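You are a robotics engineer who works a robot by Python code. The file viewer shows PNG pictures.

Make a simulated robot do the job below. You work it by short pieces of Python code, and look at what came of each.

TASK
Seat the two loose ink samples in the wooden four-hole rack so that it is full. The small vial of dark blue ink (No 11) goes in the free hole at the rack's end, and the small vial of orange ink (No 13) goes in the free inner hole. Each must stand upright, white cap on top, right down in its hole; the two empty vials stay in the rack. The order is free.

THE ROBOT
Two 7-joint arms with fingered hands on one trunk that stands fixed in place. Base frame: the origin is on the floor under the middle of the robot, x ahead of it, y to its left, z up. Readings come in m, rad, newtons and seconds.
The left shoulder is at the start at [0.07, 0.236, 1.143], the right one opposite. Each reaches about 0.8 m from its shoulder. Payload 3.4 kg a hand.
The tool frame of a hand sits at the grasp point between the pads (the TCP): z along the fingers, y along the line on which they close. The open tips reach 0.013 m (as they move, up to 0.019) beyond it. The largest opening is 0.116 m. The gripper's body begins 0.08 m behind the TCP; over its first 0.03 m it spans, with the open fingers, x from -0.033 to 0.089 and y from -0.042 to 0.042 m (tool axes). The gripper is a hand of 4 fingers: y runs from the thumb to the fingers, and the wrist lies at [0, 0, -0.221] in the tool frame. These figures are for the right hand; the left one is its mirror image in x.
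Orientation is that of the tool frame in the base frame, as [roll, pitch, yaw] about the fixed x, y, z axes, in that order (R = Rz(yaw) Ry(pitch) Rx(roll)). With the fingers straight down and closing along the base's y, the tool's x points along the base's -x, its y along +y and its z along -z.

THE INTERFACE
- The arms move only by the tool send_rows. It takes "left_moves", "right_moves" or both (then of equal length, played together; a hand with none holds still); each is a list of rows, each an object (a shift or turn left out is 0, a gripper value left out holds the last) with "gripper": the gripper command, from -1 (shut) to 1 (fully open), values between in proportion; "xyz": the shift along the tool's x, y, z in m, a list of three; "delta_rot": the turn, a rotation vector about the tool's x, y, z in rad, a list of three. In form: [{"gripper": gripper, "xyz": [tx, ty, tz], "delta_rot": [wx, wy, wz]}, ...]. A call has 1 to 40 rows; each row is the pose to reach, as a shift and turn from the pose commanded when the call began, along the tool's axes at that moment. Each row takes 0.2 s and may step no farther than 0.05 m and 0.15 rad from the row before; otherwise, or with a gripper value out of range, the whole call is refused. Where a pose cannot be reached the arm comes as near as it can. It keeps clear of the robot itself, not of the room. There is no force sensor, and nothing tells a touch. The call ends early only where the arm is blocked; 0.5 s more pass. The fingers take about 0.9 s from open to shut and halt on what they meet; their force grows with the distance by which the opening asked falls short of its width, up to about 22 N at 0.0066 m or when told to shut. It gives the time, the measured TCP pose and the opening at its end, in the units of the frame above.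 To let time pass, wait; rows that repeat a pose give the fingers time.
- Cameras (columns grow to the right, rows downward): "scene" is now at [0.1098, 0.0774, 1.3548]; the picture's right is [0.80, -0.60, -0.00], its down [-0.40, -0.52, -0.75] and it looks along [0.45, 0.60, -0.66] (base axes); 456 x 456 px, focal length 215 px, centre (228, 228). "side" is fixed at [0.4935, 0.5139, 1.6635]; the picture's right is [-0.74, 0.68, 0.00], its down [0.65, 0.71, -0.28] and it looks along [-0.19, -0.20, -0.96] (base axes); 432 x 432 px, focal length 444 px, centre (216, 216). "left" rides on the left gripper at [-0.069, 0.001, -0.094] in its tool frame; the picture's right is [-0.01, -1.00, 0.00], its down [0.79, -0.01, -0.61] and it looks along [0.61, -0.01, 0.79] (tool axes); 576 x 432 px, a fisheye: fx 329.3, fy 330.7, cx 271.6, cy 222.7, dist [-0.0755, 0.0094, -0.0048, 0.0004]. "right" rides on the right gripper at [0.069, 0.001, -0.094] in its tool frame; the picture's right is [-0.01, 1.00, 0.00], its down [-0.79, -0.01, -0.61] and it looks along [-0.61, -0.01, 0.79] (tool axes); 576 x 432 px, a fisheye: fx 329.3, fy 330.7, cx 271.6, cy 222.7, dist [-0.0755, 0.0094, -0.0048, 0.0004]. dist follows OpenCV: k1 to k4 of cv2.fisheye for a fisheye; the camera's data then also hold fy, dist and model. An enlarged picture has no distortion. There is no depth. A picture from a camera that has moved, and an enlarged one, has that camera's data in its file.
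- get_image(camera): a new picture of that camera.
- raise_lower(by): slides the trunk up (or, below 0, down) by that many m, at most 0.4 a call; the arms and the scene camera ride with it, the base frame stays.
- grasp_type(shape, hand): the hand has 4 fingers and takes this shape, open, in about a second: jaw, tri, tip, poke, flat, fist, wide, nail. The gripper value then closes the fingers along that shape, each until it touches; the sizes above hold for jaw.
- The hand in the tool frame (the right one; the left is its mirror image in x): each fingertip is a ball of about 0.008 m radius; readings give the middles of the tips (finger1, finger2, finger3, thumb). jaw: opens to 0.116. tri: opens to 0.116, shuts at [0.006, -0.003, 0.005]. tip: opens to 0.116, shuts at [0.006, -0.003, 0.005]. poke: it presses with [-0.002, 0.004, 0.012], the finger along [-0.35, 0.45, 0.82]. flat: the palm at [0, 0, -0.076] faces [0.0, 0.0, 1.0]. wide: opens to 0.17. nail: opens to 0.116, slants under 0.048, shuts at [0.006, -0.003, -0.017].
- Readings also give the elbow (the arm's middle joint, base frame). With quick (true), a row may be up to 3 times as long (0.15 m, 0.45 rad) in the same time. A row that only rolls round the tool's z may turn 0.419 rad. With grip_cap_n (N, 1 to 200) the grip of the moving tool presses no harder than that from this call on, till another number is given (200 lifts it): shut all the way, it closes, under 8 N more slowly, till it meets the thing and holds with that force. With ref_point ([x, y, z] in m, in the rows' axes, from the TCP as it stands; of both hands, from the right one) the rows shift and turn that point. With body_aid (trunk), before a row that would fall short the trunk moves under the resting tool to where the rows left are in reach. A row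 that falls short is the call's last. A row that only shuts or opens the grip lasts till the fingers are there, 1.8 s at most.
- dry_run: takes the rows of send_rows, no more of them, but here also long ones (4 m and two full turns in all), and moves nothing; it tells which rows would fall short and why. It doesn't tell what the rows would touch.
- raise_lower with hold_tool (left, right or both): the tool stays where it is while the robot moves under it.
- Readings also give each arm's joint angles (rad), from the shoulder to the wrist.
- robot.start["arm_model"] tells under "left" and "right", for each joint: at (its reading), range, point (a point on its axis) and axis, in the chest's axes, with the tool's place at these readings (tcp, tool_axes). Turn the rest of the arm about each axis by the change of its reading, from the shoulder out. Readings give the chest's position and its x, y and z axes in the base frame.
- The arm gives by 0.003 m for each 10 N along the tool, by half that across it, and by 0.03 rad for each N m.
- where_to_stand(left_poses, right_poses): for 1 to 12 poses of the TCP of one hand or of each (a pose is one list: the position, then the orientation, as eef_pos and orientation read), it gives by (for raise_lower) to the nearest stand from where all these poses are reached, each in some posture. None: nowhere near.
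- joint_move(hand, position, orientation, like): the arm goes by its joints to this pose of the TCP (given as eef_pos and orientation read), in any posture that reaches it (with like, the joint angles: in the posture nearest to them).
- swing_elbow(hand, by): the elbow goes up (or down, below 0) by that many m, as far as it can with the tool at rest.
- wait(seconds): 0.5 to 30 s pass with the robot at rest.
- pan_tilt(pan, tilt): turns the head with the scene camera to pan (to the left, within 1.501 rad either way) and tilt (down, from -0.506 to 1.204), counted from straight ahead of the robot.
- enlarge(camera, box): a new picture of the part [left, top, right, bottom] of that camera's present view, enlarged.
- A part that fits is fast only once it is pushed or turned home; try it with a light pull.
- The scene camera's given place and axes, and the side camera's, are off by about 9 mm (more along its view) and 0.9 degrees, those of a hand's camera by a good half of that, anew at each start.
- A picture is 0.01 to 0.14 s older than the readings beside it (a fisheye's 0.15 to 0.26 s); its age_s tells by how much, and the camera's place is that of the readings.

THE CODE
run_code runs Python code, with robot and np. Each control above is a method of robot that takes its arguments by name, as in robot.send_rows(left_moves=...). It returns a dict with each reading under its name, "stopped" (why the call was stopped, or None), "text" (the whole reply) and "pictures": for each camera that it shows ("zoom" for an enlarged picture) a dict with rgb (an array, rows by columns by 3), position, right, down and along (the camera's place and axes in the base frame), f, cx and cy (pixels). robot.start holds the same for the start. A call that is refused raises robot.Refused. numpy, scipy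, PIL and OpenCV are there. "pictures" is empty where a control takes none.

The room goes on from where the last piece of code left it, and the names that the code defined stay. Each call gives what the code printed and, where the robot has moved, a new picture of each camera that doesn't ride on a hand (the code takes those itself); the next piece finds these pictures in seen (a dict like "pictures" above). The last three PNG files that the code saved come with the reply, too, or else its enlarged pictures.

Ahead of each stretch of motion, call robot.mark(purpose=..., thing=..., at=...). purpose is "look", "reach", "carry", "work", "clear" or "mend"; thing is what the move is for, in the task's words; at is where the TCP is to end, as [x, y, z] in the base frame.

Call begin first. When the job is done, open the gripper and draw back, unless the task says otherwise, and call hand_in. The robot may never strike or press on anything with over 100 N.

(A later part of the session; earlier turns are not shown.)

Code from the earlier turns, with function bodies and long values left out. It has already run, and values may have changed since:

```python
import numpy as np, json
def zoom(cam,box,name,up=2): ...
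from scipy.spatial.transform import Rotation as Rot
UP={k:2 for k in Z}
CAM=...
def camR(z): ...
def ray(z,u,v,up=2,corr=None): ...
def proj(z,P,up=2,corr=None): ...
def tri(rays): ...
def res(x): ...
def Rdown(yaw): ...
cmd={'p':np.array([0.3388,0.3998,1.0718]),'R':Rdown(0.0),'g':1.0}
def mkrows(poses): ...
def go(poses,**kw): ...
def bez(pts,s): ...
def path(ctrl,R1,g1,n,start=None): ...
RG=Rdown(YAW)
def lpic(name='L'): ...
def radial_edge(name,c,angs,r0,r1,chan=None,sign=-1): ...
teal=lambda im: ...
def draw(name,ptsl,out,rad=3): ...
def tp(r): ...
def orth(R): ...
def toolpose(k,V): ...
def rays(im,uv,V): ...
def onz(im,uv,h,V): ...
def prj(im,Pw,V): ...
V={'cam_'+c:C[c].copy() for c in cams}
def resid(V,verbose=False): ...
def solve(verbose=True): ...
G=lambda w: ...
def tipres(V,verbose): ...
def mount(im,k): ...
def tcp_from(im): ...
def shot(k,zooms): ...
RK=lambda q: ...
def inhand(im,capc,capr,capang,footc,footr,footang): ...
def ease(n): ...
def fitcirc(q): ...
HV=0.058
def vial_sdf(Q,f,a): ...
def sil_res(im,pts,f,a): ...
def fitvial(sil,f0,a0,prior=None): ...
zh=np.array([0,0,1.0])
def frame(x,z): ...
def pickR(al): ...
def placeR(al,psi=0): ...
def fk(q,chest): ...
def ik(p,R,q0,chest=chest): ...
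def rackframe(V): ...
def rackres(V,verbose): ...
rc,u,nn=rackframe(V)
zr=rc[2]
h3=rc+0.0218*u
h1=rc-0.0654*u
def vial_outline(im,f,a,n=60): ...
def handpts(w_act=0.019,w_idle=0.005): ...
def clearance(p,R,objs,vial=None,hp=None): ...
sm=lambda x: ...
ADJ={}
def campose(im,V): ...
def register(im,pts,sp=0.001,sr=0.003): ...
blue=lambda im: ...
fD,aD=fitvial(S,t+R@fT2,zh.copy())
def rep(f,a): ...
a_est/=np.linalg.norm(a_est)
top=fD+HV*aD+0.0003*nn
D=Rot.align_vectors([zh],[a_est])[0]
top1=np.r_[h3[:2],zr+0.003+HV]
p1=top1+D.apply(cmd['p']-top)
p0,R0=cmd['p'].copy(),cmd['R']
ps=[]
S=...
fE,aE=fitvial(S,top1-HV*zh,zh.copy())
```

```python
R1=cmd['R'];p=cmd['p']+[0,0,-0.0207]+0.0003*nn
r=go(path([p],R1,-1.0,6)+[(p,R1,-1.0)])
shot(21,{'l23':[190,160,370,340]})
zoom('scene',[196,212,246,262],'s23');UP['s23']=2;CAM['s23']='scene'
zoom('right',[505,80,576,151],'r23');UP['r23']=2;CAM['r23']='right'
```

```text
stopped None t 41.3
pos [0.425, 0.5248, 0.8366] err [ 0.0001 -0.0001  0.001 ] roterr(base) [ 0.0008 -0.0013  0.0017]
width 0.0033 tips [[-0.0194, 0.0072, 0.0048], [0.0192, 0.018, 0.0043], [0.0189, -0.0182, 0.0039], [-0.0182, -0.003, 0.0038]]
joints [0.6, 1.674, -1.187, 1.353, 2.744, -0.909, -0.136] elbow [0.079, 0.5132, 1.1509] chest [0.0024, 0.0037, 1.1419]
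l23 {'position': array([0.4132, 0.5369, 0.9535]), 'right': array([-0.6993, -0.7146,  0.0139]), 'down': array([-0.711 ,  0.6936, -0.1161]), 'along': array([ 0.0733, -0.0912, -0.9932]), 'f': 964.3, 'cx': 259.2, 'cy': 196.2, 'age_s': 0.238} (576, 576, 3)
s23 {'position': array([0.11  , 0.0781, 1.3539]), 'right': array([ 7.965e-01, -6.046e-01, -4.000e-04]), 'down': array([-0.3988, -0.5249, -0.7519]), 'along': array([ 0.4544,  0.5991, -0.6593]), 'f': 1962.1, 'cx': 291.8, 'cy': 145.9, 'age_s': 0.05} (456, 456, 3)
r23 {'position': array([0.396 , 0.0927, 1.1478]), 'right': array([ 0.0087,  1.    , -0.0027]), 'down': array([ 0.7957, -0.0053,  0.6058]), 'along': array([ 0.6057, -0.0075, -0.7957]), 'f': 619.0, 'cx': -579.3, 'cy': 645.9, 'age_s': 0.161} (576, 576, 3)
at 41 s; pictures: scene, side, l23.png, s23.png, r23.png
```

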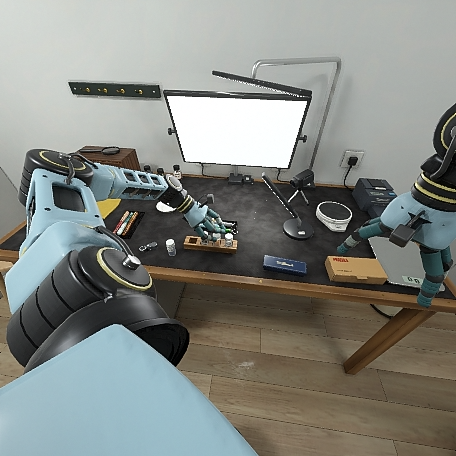

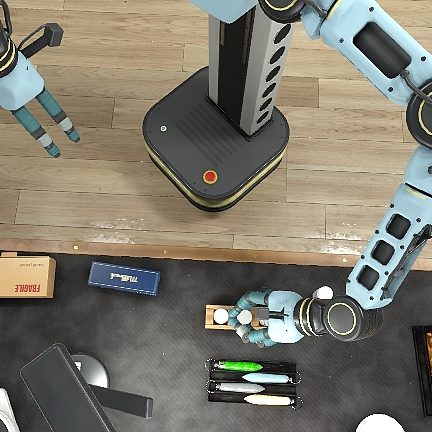

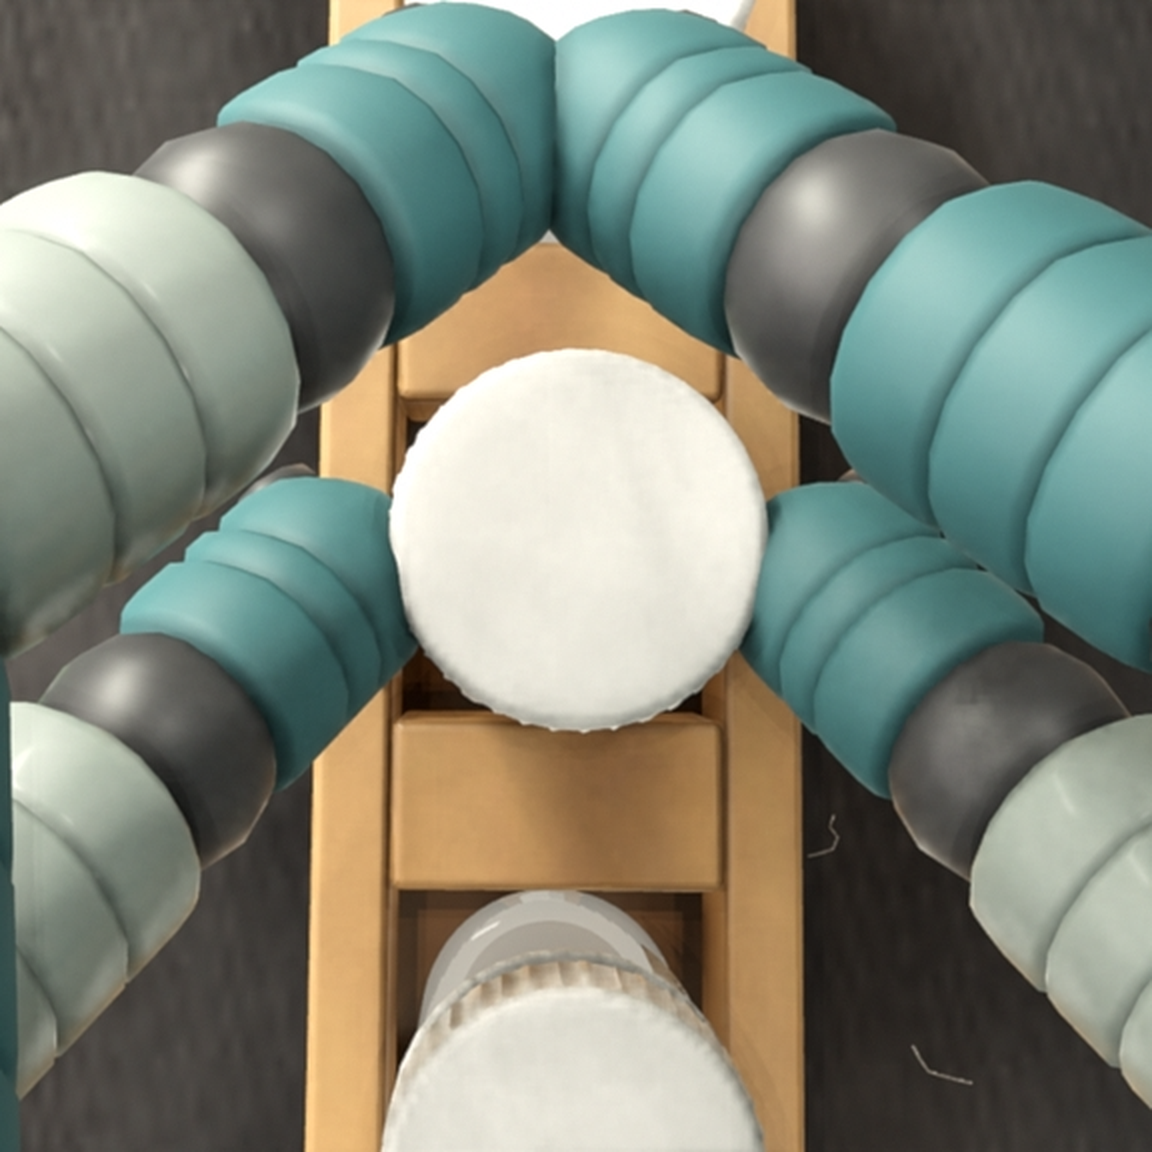

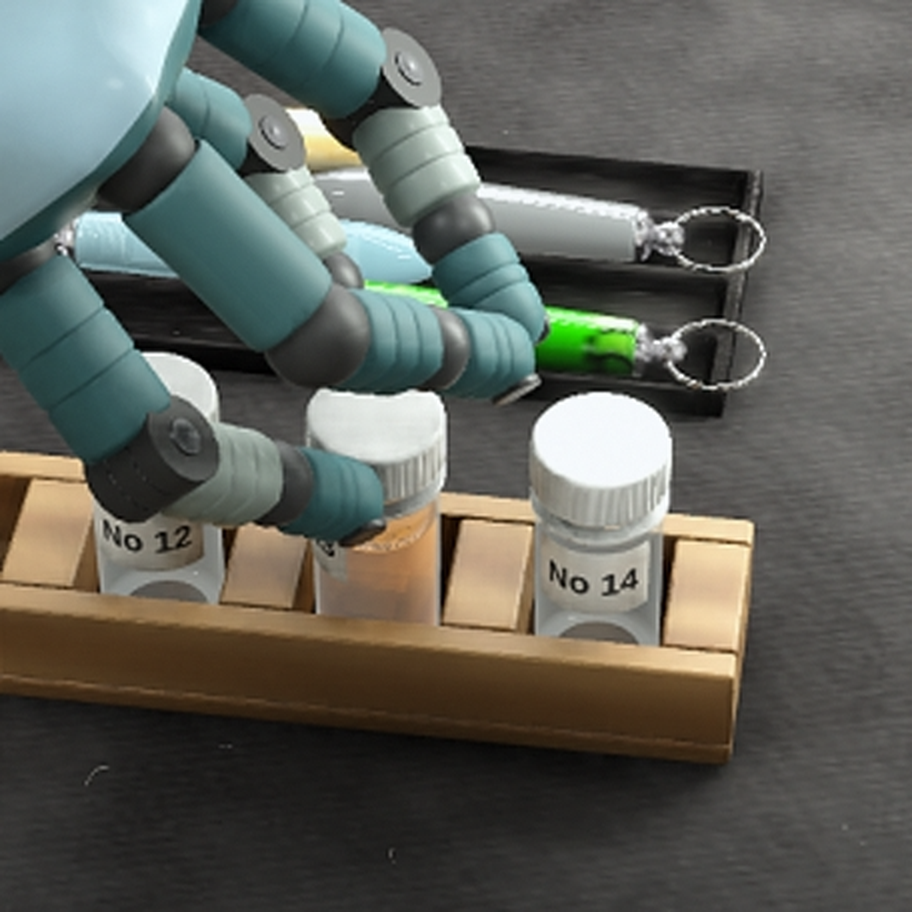

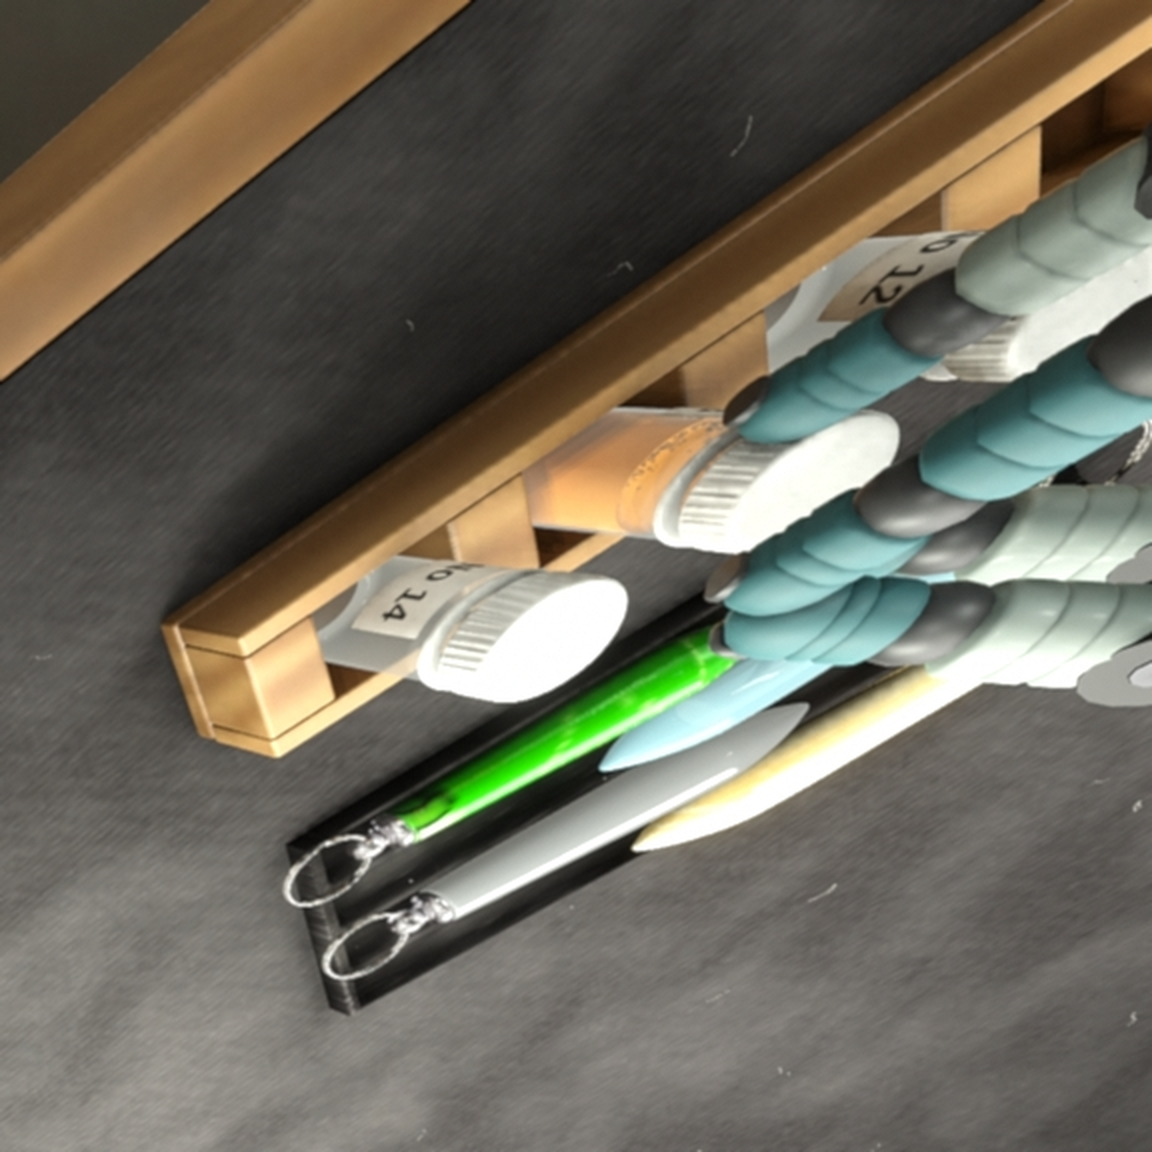

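```python
p=cmd['p']+[0,0,-0.0005]
robot.mark(purpose='clear',thing='small vial of orange ink (No 13)',at=[float(a) for a in p+[0,0,0.05]])
g1=G(0.042)
r=go([(p,R1,-1.0)]*3+[(p,R1,g1)]*3,grip_cap_n=2)
shot(22,{'l24':[190,160,370,340]})
zoom('scene',[196,212,246,262],'s24');UP['s24']=2;CAM['s24']='scene'
```

```text
stopped None t 43.2
pos [0.4255, 0.5232, 0.8359] err [ 0.0006 -0.0017  0.0008] roterr(base) [ 0.0008 -0.0013  0.0017]
width 0.0427 tips [[-0.0194, 0.0288, 0.0048], [0.0188, 0.0294, 0.0036], [0.0189, -0.0289, 0.0043], [-0.0187, -0.0283, 0.0048]]
joints [0.599, 1.672, -1.187, 1.354, 2.744, -0.908, -0.136] elbow [0.079, 0.5132, 1.1509] chest [0.0023, 0.0036, 1.1419]
l24 {'position': array([0.4139, 0.5375, 0.9526]), 'right': array([-0.699 , -0.715 ,  0.0125]), 'down': array([-0.7113,  0.6934, -0.1153]), 'along': array([ 0.0738, -0.0894, -0.9933]), 'f': 964.3, 'cx': 259.2, 'cy': 196.2, 'age_s': 0.238} (576, 576, 3)
s24 {'position': array([0.1099, 0.0781, 1.3539]), 'right': array([ 7.965e-01, -6.046e-01, -4.000e-04]), 'down': array([-0.3988, -0.5249, -0.752 ]), 'along': array([ 0.4544,  0.5991, -0.6592]), 'f': 1962.1, 'cx': 291.8, 'cy': 145.9, 'age_s': 0.05} (456, 456, 3)
at 43 s; pictures: scene, side, l24.png, s24.png
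```

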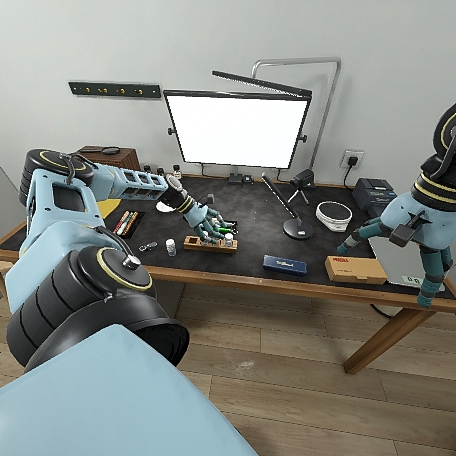

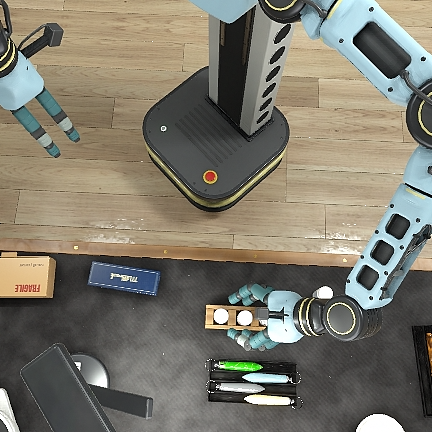

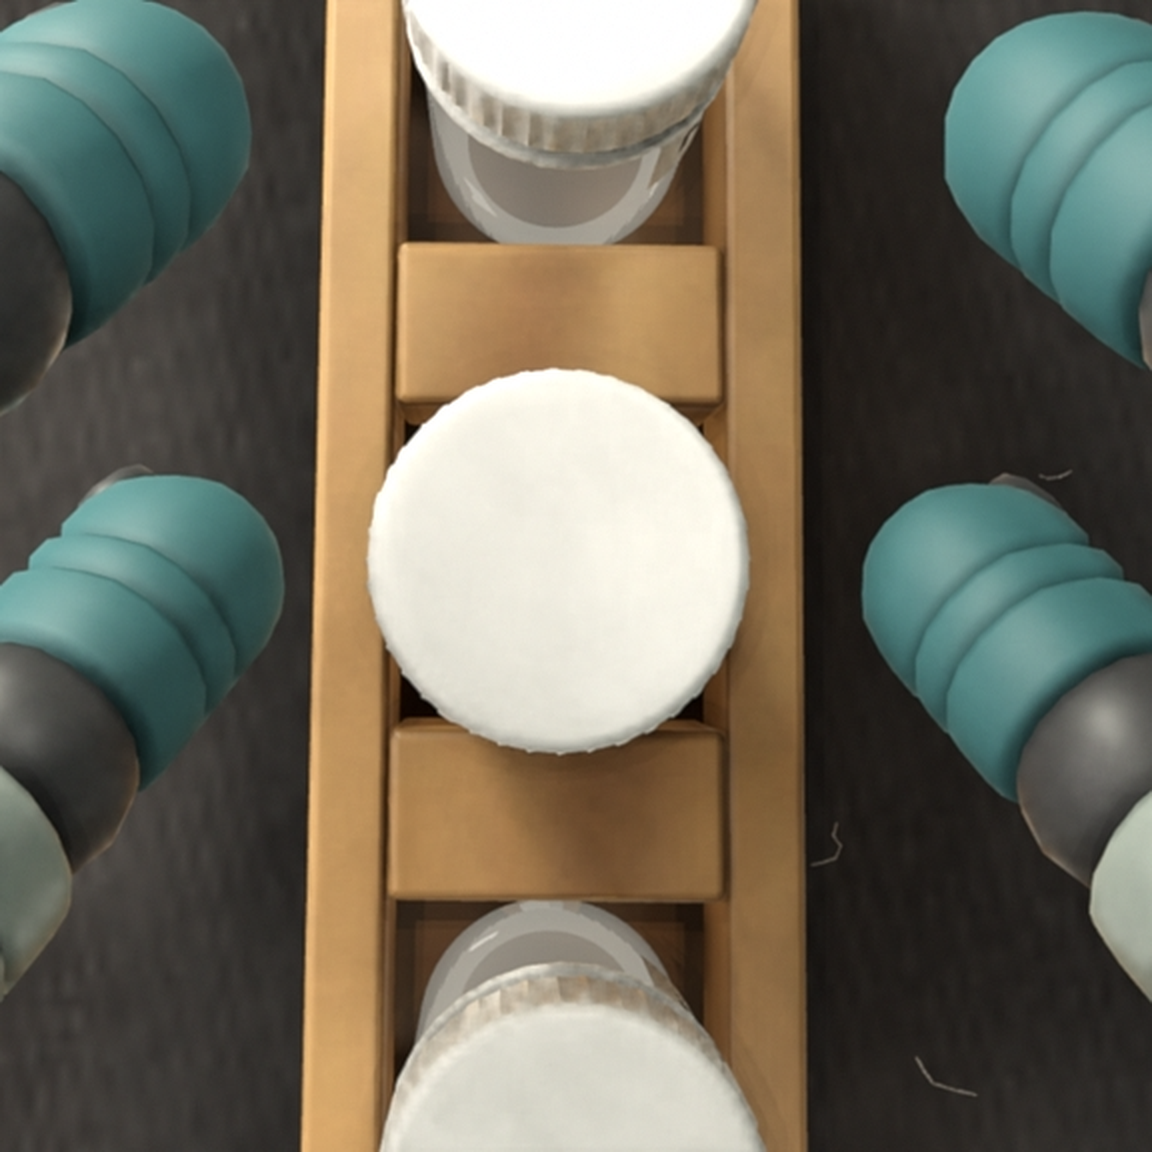

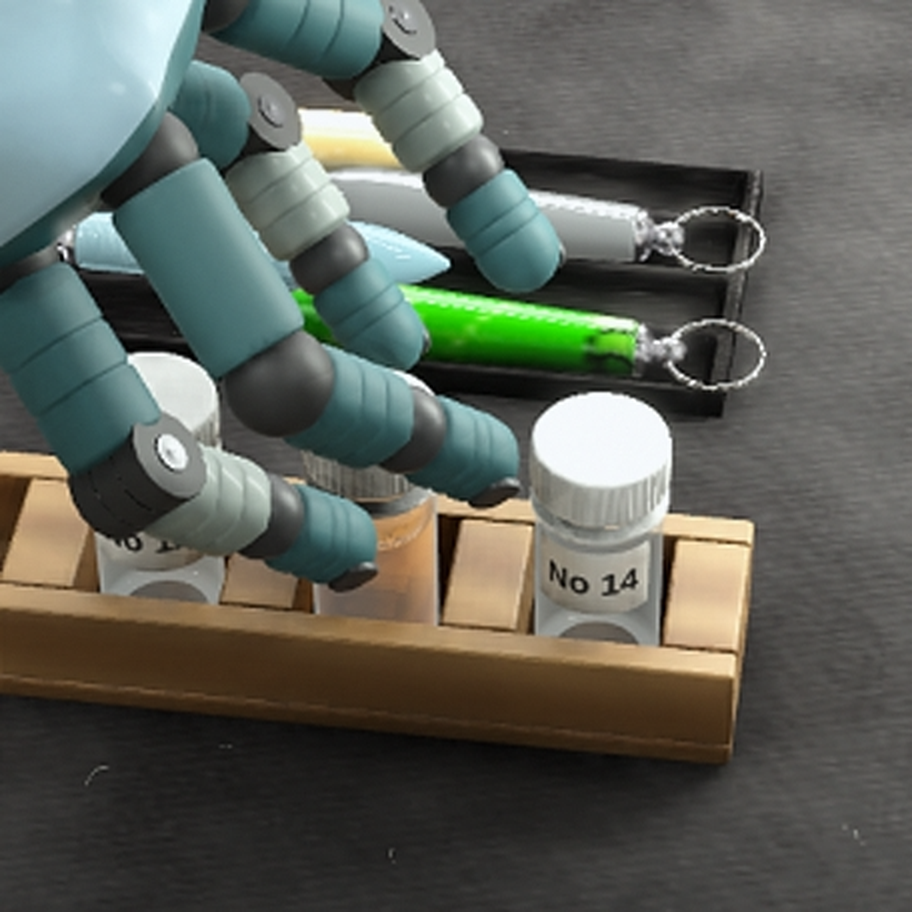

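```python
PN=np.array([-0.019,0,0.005])
c13s=np.r_[h3[:2],V['c12'][2]]
pin11=V['c11']-[0,0,0.0057]
gr=pin11-RG.apply(PN)+np.array([0.0005,0.0005,0])
pre=gr+[0,0,0.0]
p0,R0=cmd['p'].copy(),cmd['R']
N=17;tt=np.arange(1,N+1)/N;rv=(RG*R0.inv()).as_rotvec()
ps=[]
for t_ in tt:
    s_=sm(t_);k=sm((t_-0.1)/0.65)
    ps.append((bez([p0,p0+[0,0,0.075],np.r_[(p0[:2]+gr[:2])/2,0.915],np.r_[gr[:2],0.91],np.r_[gr[:2],0.885],gr],s_),Rot.from_rotvec(rv*k)*R0,g1))
prev=(p0,R0);hp=handpts(.029,.029)
for q in ps:
    print(q[0].round(3),clearance(q[0],q[1],[V['c11'],V['c12'],c13s,V['c14']],None,hp),round(np.linalg.norm((q[1]*prev[1].inv()).as_rotvec()),3),round(np.linalg.norm(q[0]-prev[0]),3));prev=q
h1t=np.r_[h1[:2],V['c12'][2]-0.0057]-RG.apply(PN)
print(robot.dry_run(left_moves=mkrows(ps+[(gr+[0,0,.06],RG,-1),(h1t+[0,0,.05],RG,-1),(h1t,RG,-1)]))['text'])
```

```text
[0.425 0.525 0.839] [0.0911, 0.0282, 0.0065, 0.0217] 0.0 0.004
[0.424 0.526 0.848] [0.0962, 0.0279, 0.008, 0.0298] 0.002 0.01
[0.42  0.528 0.862] [0.1025, 0.0283, 0.0161, 0.0412] 0.028 0.014
[0.411 0.532 0.875] [0.1069, 0.0312, 0.0291, 0.055] 0.057 0.017
[0.397 0.54  0.888] [0.1049, 0.0382, 0.0455, 0.0697] 0.079 0.02
[0.378 0.551 0.897] [0.0932, 0.0482, 0.0651, 0.086] 0.094 0.024
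[0.355 0.564 0.902] [0.0791, 0.0611, 0.0784, 0.1044] 0.102 0.027
[0.331 0.578 0.903] [0.0687, 0.0713, 0.0916, 0.1238] 0.104 0.027
[0.309 0.59  0.901] [0.0632, 0.0768, 0.1057, 0.142] 0.099 0.025
[0.291 0.6   0.894] [0.0585, 0.0833, 0.1177, 0.1567] 0.086 0.022
[0.278 0.607 0.884] [0.0528, 0.0879, 0.1258, 0.1666] 0.067 0.018
[0.27  0.612 0.872] [0.0402, 0.0895, 0.1298, 0.1718] 0.042 0.015
[0.266 0.614 0.858] [0.0271, 0.0889, 0.1307, 0.1736] 0.01 0.015
[0.265 0.615 0.843] [0.0152, 0.0875, 0.1302, 0.1735] 0.0 0.014
[0.265 0.615 0.831] [0.0077, 0.0861, 0.1292, 0.1727] 0.0 0.013
[0.264 0.615 0.822] [0.0065, 0.0851, 0.1284, 0.172] 0.0 0.009
[0.264 0.615 0.819] [0.0065, 0.0848, 0.1281, 0.1717] 0.0 0.003
every row is in reach
left fingertips at the last pose, as now bent (base frame): [[0.377, 0.61, 0.821], [0.35, 0.637, 0.822], [0.309, 0.596, 0.822], [0.335, 0.57, 0.821]]
at 43 s; pictures: scene, side
```

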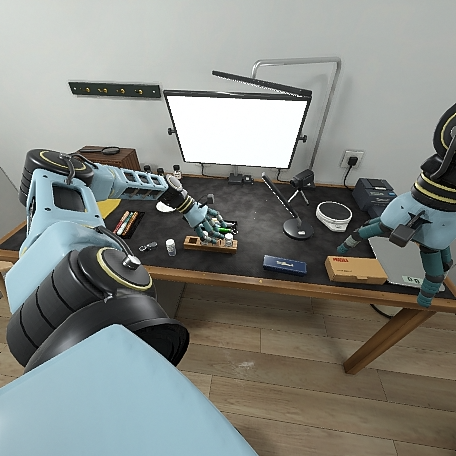

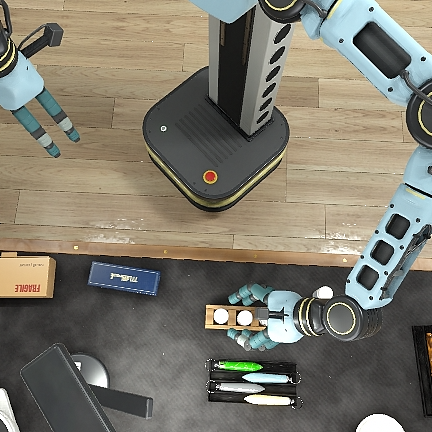

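```python
robot.mark(purpose='reach',thing='small vial of dark blue ink (No 11)',at=[float(a) for a in gr])
r=go(ps+[ps[-1]])
shot(23,{'l25':[190,70,370,250]})
zoom('scene',[150,210,240,270],'s25');UP['s25']=2;CAM['s25']='scene'
```

```text
stopped None t 47.0
pos [0.2624, 0.6134, 0.82] err [-0.0021 -0.0014  0.0012] roterr(base) [0.0011 0.0003 0.0028]
width 0.0426 tips [[-0.0194, 0.0288, 0.0048], [0.0188, 0.0294, 0.0036], [0.0189, -0.0289, 0.0043], [-0.0187, -0.0283, 0.0048]]
joints [0.283, 2.016, -1.087, 1.663, 2.061, -0.829, 0.382] elbow [0.0541, 0.4935, 1.2367] chest [0.0021, 0.0036, 1.1423]
l25 {'position': array([0.312 , 0.5649, 0.9135]), 'right': array([-0.6991, -0.715 , -0.0012]), 'down': array([-0.5678,  0.5542,  0.6085]), 'along': array([-0.4345,  0.4262, -0.7935]), 'f': 924.2, 'cx': 259.1, 'cy': 493.0, 'age_s': 0.255} (576, 576, 3)
s25 {'position': array([0.1096, 0.078 , 1.3544]), 'right': array([ 7.965e-01, -6.046e-01, -3.000e-04]), 'down': array([-0.3987, -0.5249, -0.752 ]), 'along': array([ 0.4545,  0.5991, -0.6591]), 'f': 1090.1, 'cx': 395.2, 'cy': 167.2, 'age_s': 0.034} (456, 456, 3)
at 47 s; pictures: scene, side, l25.png, s25.png
```

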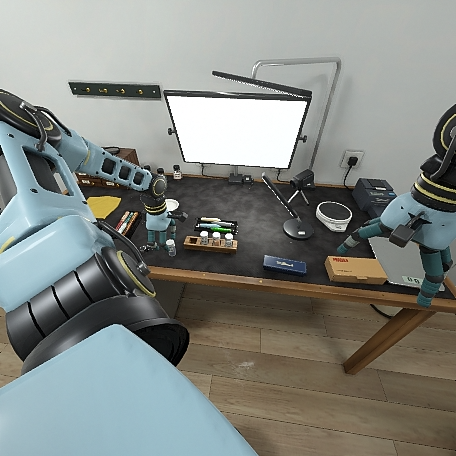

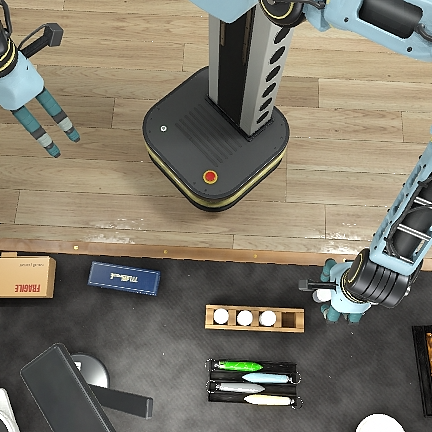

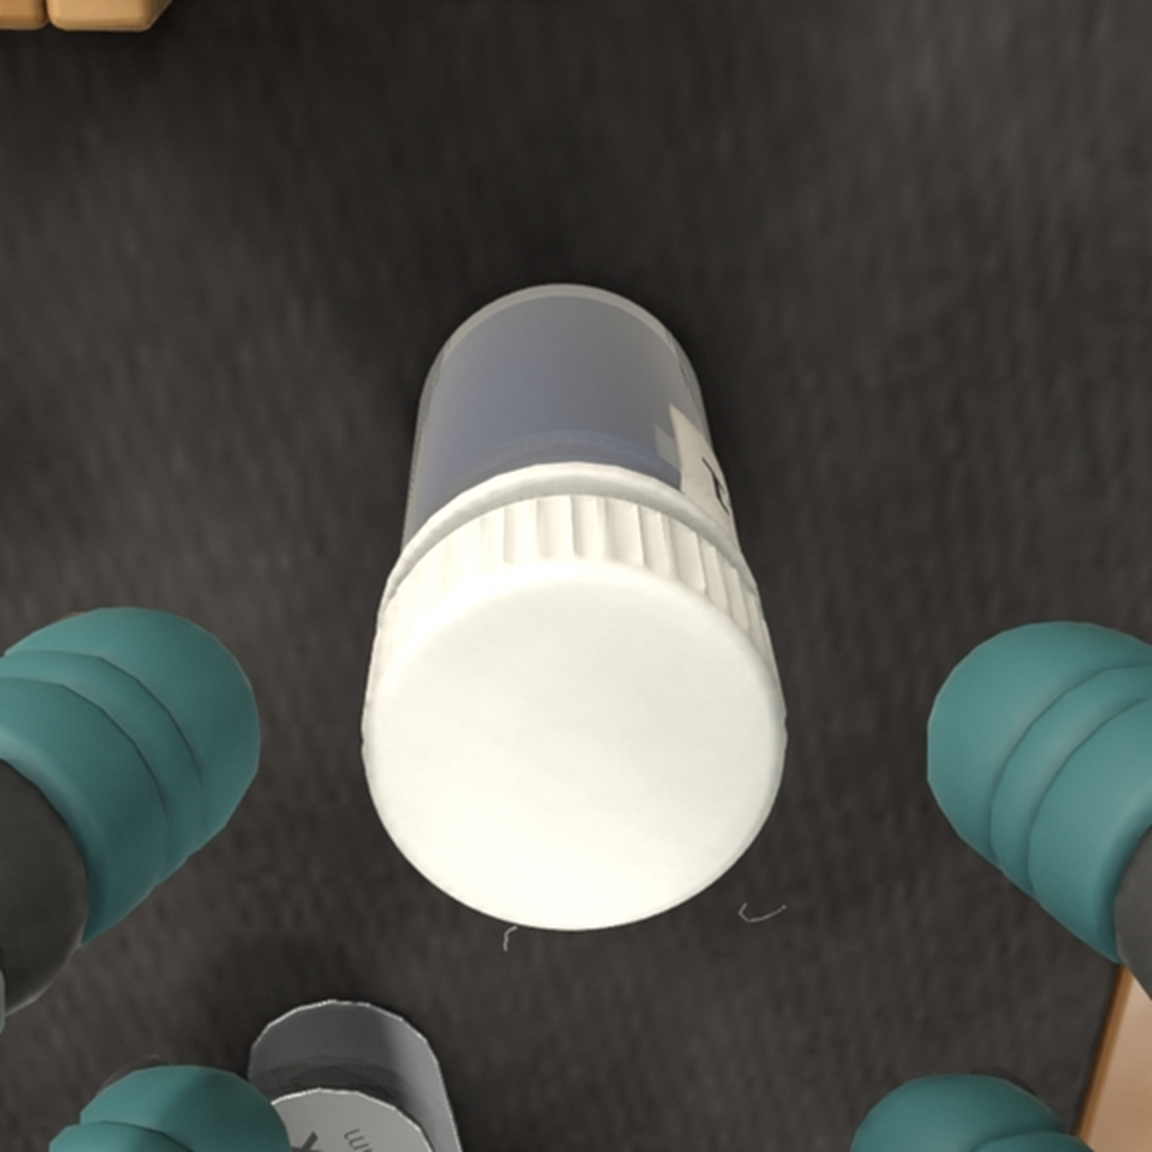

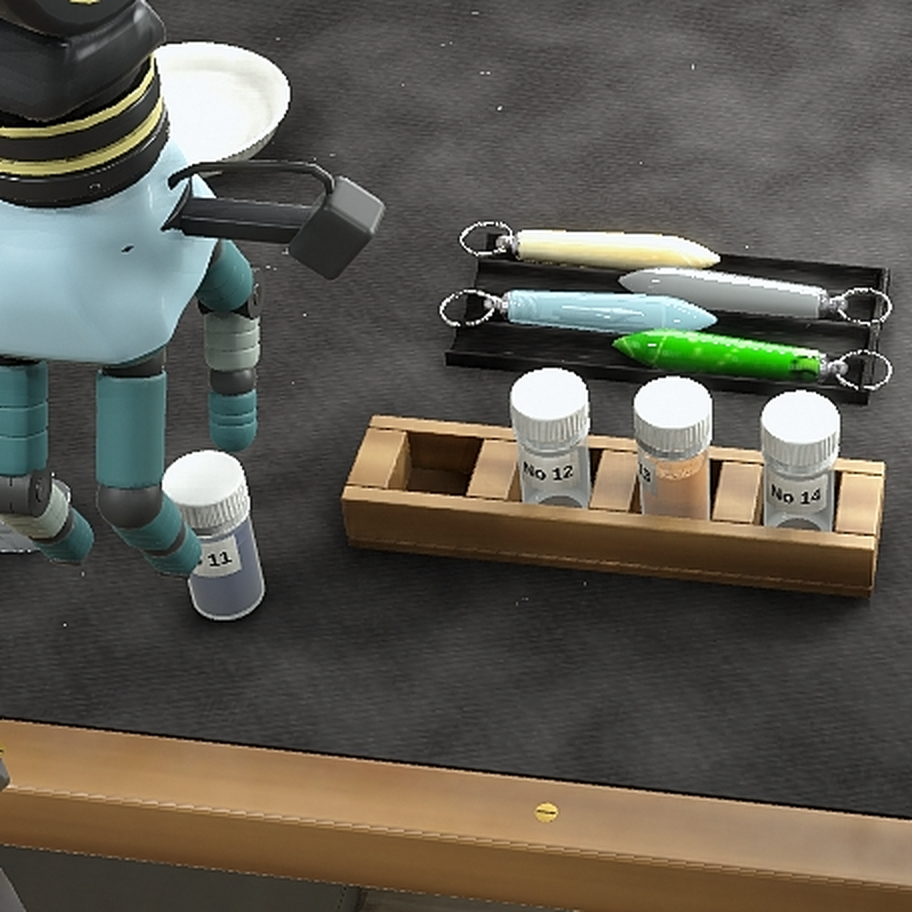

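```python
t,R=toolpose(23,V)
S=[('l25',np.vstack([radial_edge('l25',(574,742),np.arange(5,176,15),170,230),radial_edge('l25',(562,425),np.arange(205,336,13),128,155)]),0.0002)]
f11,a11=fitvial(S,V['c11']-[0,0,HV],zh.copy(),prior=lambda f,a:[a[0]/.003,a[1]/.003,(f[2]+HV-V['c11'][2])/0.001])
print('top world',(f11+HV*a11).round(4),'tool',(R.T@(f11+HV*a11-t)).round(4),'tcp',t.round(4))
```

```text
l25 [-0.06 -0.01 -0.03 -0.01 -0.01  0.   -0.   -0.   -0.02 -0.02 -0.02 -0.02
  0.02 -0.01  0.01 -0.01 -0.02 -0.02 -0.04 -0.02  0.01  0.01  0.04]
top world [0.2763 0.602  0.8169] tool [-0.0179  0.001   0.003 ] tcp [0.2629 0.6139 0.8199]
at 47 s; pictures: none, as the robot has not moved
```

```python
p=cmd['p']+RG.apply([0.0005,0.0011,0.002])
r=go([(p,RG,g1),(p,RG,g1),(p,RG,-1.0),(p,RG,-1.0),(p,RG,-1.0)],grip_cap_n=7)
shot(24,{'l26':[190,70,370,250]})
zoom('scene',[150,220,200,270],'s26');UP['s26']=2;CAM['s26']='scene'
```

```text
stopped None t 49.3
pos [0.2641, 0.6134, 0.8179] err [-0.0008 -0.0025  0.0011] roterr(base) [0.0018 0.001  0.0018]
width 0.0193 tips [[-0.0193, 0.0205, 0.004], [0.0188, 0.0171, 0.0041], [0.0189, -0.0095, 0.0055], [-0.0178, -0.0198, 0.0048]]
joints [0.279, 2.005, -1.084, 1.655, 2.058, -0.829, 0.38] elbow [0.0573, 0.4947, 1.2365] chest [0.0021, 0.0035, 1.1423]
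l26 {'position': array([0.3139, 0.5663, 0.913 ]), 'right': array([-0.7   , -0.7141, -0.0016]), 'down': array([-0.5675,  0.5549,  0.6084]), 'along': array([-0.4335,  0.4268, -0.7937]), 'f': 924.2, 'cx': 259.1, 'cy': 493.0, 'age_s': 0.238} (576, 576, 3)
s26 {'position': array([0.1096, 0.078 , 1.3544]), 'right': array([ 7.965e-01, -6.046e-01, -3.000e-04]), 'down': array([-0.3986, -0.5249, -0.7521]), 'along': array([ 0.4546,  0.5992, -0.6591]), 'f': 1962.1, 'cx': 711.4, 'cy': 73.0, 'age_s': 0.051} (456, 456, 3)
at 49 s; pictures: scene, side, l26.png, s26.png
```

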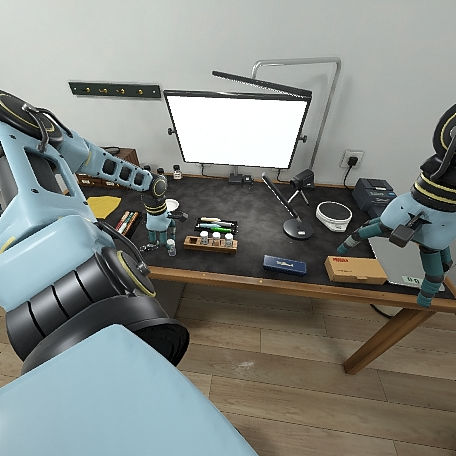

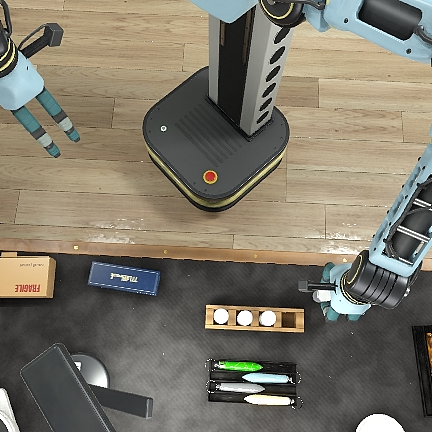

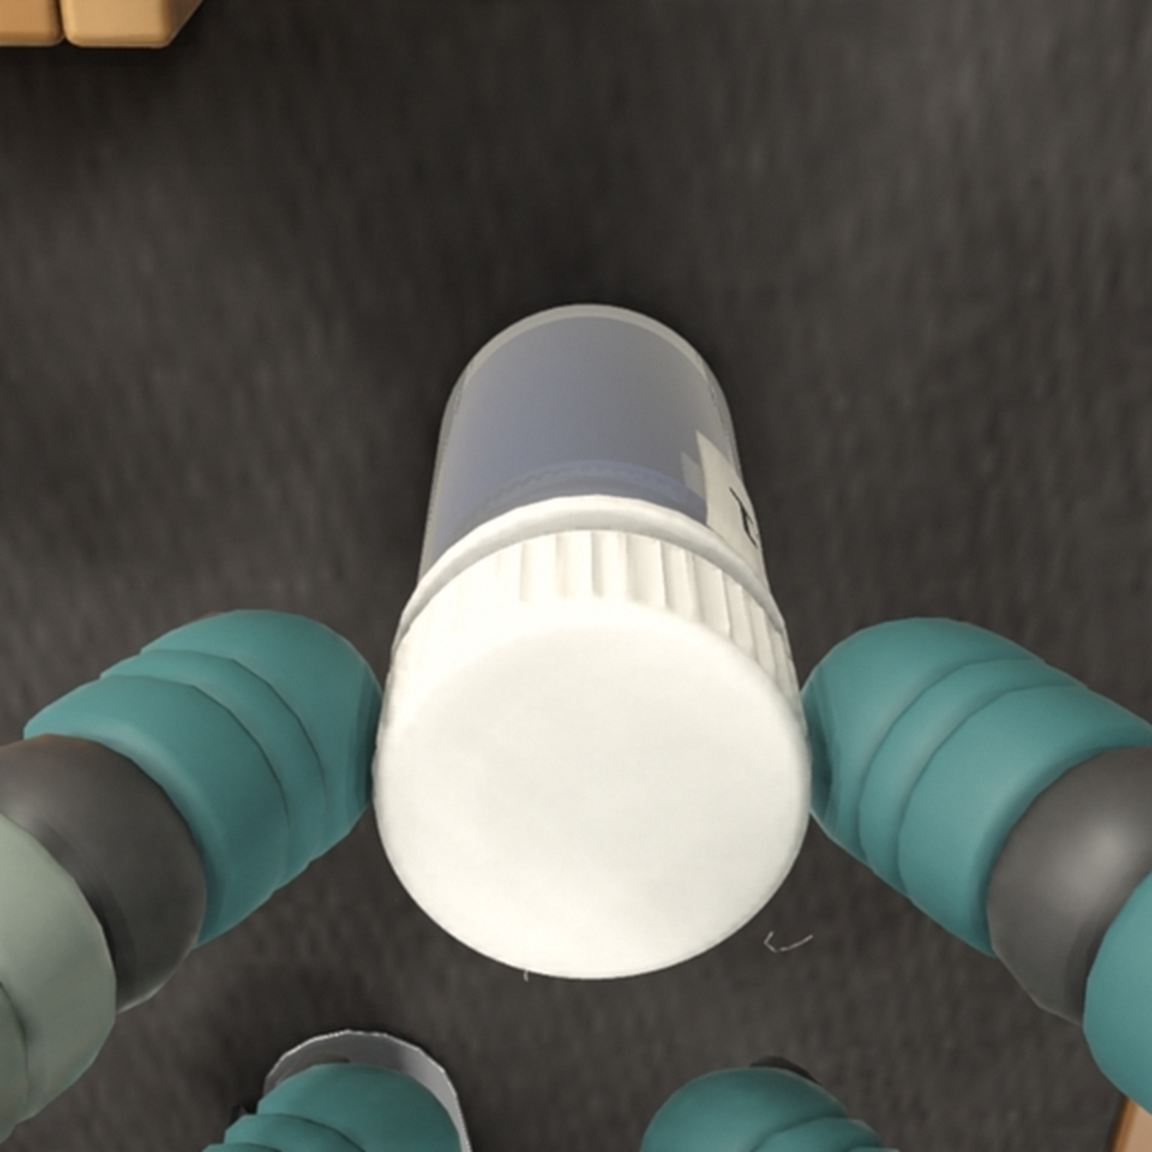

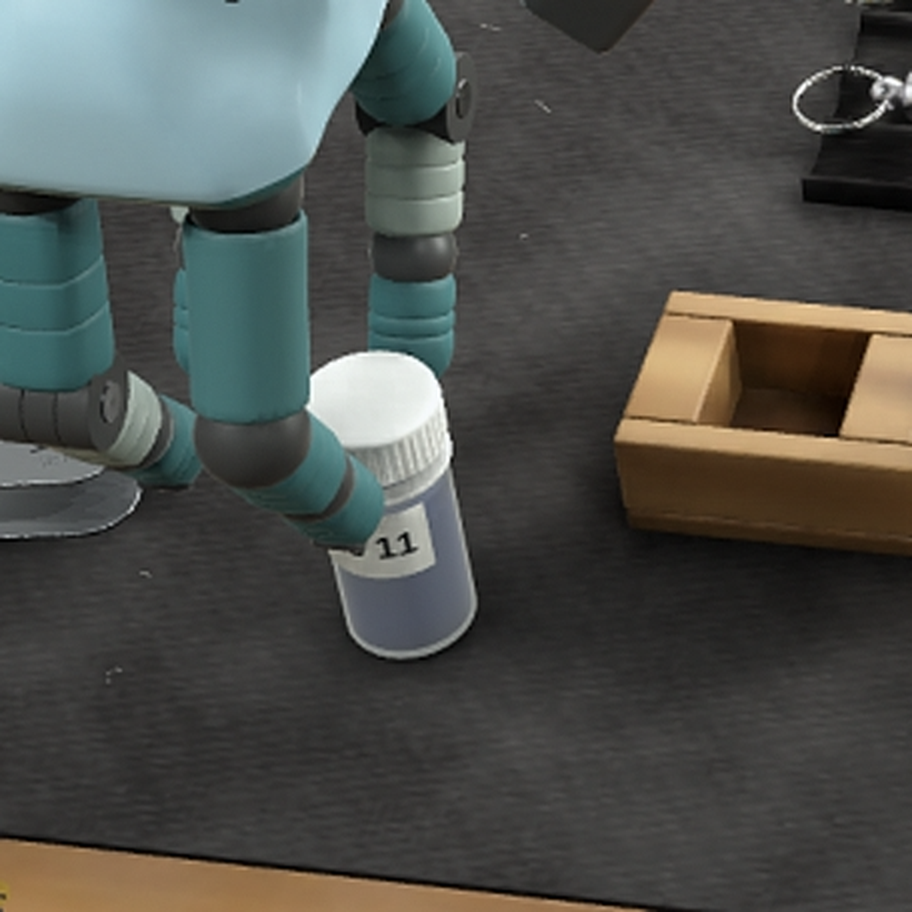

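```python
r=robot.wait(seconds=0.5);print(r['time_s'],r['left_fingertips'],r['left_gripper_width'])
shot(25,{'l27':[190,70,370,250]})
t,R=toolpose(25,V)
S=[('l27',np.vstack([radial_edge('l27',(592,788),np.arange(15,166,15),170,232),radial_edge('l27',(585,447),np.arange(205,336,13),125,160)]),0.0002)]
f11,a11=fitvial(S,f11,zh.copy(),prior=lambda f,a:[(f[2]-V['ztab'][0]+0.001)/0.001])
fT=R.T@(f11-t);aT=R.T@a11
print('foot tool',fT.round(4),'top tool',(fT+HV*aT).round(4),'axis world',a11.round(3))
```

```text
49.8 [[-0.0197, 0.0207, 0.004], [0.0184, 0.0122, 0.0031], [0.0192, -0.0032, 0.0021], [-0.0179, -0.0176, 0.0042]] 0.0183
l27 {'position': array([0.314 , 0.5664, 0.9129]), 'right': array([-0.7   , -0.7141, -0.0017]), 'down': array([-0.5676,  0.5548,  0.6084]), 'along': array([-0.4335,  0.4269, -0.7936]), 'f': 924.2, 'cx': 259.1, 'cy': 493.0, 'age_s': 0.255} (576, 576, 3)
l27 [ 0.12  0.04  0.   -0.   -0.03 -0.03 -0.03 -0.02 -0.01  0.04  0.12  0.08
  0.04 -0.01 -0.02 -0.02 -0.05 -0.02 -0.02  0.02  0.02  0.08]
foot tool [-0.0178 -0.0005  0.0573] top tool [-0.0163  0.0004 -0.0007] axis world [-0.008  0.024  1.   ]
at 50 s; pictures: scene, side, l27.png
```

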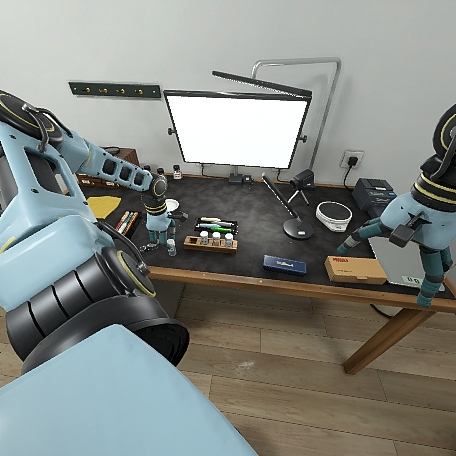

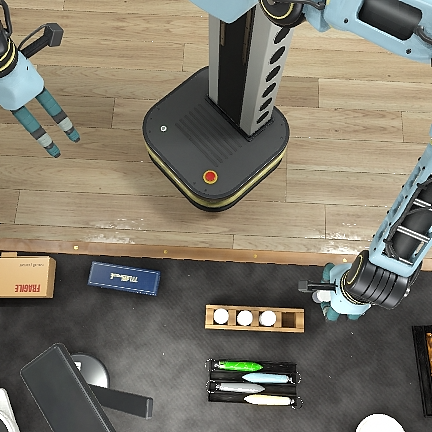

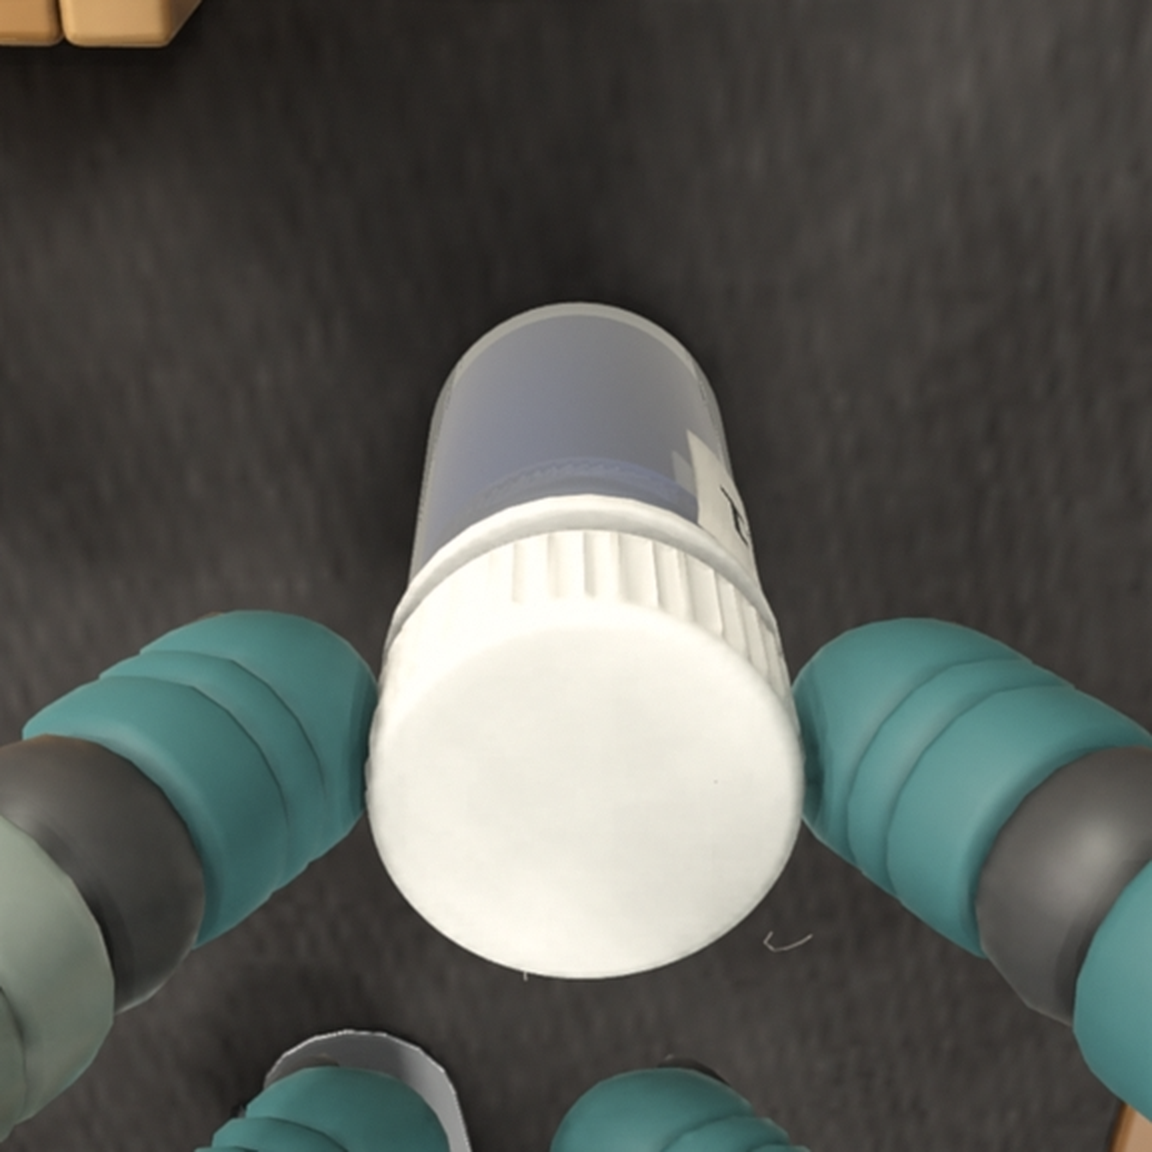

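```python
fT=np.array([-0.0185,-0.0002,0.0565])
off=np.array([-0.0012,-0.0012,0.0008])
tgt=np.r_[h1[:2],zr+0.010]-RG.apply(fT)-off
p0=cmd['p'].copy()
ps=path([p0+[0,0,0.045],np.r_[p0[:2],0.885],np.r_[tgt[:2],0.89],np.r_[tgt[:2],0.875],tgt],RG,-1.0,13)
for q in ps:
    ft=q[0]+RG.apply(fT);print(RK(ft).round(3),round(ft[2],3),clearance(q[0],RG,[V['c12']],(fT,np.array([0,0,-1.0])),handpts(.005,.019)))
robot.mark(purpose='carry',thing='small vial of dark blue ink (No 11)',at=[float(a) for a in tgt-[0,0,0.029]])
r=go(ps+[ps[-1]])
shot(26,{'l28':[190,40,370,250]})
zoom('scene',[170,214,220,264],'s28');UP['s28']=2;CAM['s28']='scene'
```

```text
[[-0.13  -0.048]] 0.764 [0.0858]
[[-0.13  -0.048]] 0.774 [0.0871]
[[-0.129 -0.047]] 0.787 [0.0884]
[[-0.125 -0.044]] 0.8 [0.0858]
[[-0.117 -0.038]] 0.812 [0.0759]
[[-0.105 -0.028]] 0.82 [0.0613]
[[-0.091 -0.018]] 0.823 [0.045]
[[-0.079 -0.008]] 0.821 [0.0311]
[[-0.071 -0.002]] 0.816 [0.0224]
[[-0.067  0.001]] 0.809 [0.0185]
[[-0.066  0.002]] 0.803 [0.0174]
[[-0.065  0.002]] 0.798 [0.0172]
[[-0.065  0.002]] 0.796 [0.0172]
stopped None t 53.1
pos [0.3451, 0.6044, 0.8529] err [-0.0005 -0.0009  0.0006] roterr(base) [0.0018 0.001  0.0018]
width 0.018 tips [[-0.0197, 0.0207, 0.004], [0.0187, 0.0114, 0.0018], [0.019, -0.0024, 0.0025], [-0.0179, -0.0176, 0.0042]]
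joints [0.129, 1.859, -0.653, 1.506, 1.923, -1.094, 0.524] elbow [0.0856, 0.5035, 1.2074] chest [0.0024, 0.0036, 1.1416]
l28 {'position': array([0.3955, 0.5557, 0.9466]), 'right': array([-0.6989, -0.7152, -0.0018]), 'down': array([-0.5681,  0.5536,  0.609 ]), 'along': array([-0.4345,  0.4266, -0.7932]), 'f': 766.5, 'cx': 262.5, 'cy': 510.0, 'age_s': 0.255} (576, 576, 3)
s28 {'position': array([0.11  , 0.0781, 1.3537]), 'right': array([ 7.965e-01, -6.046e-01, -5.000e-04]), 'down': array([-0.3989, -0.5249, -0.7519]), 'along': array([ 0.4544,  0.5991, -0.6593]), 'f': 1962.1, 'cx': 529.0, 'cy': 127.7, 'age_s': 0.034} (456, 456, 3)
at 53 s; pictures: scene, side, l28.png, s28.png
```

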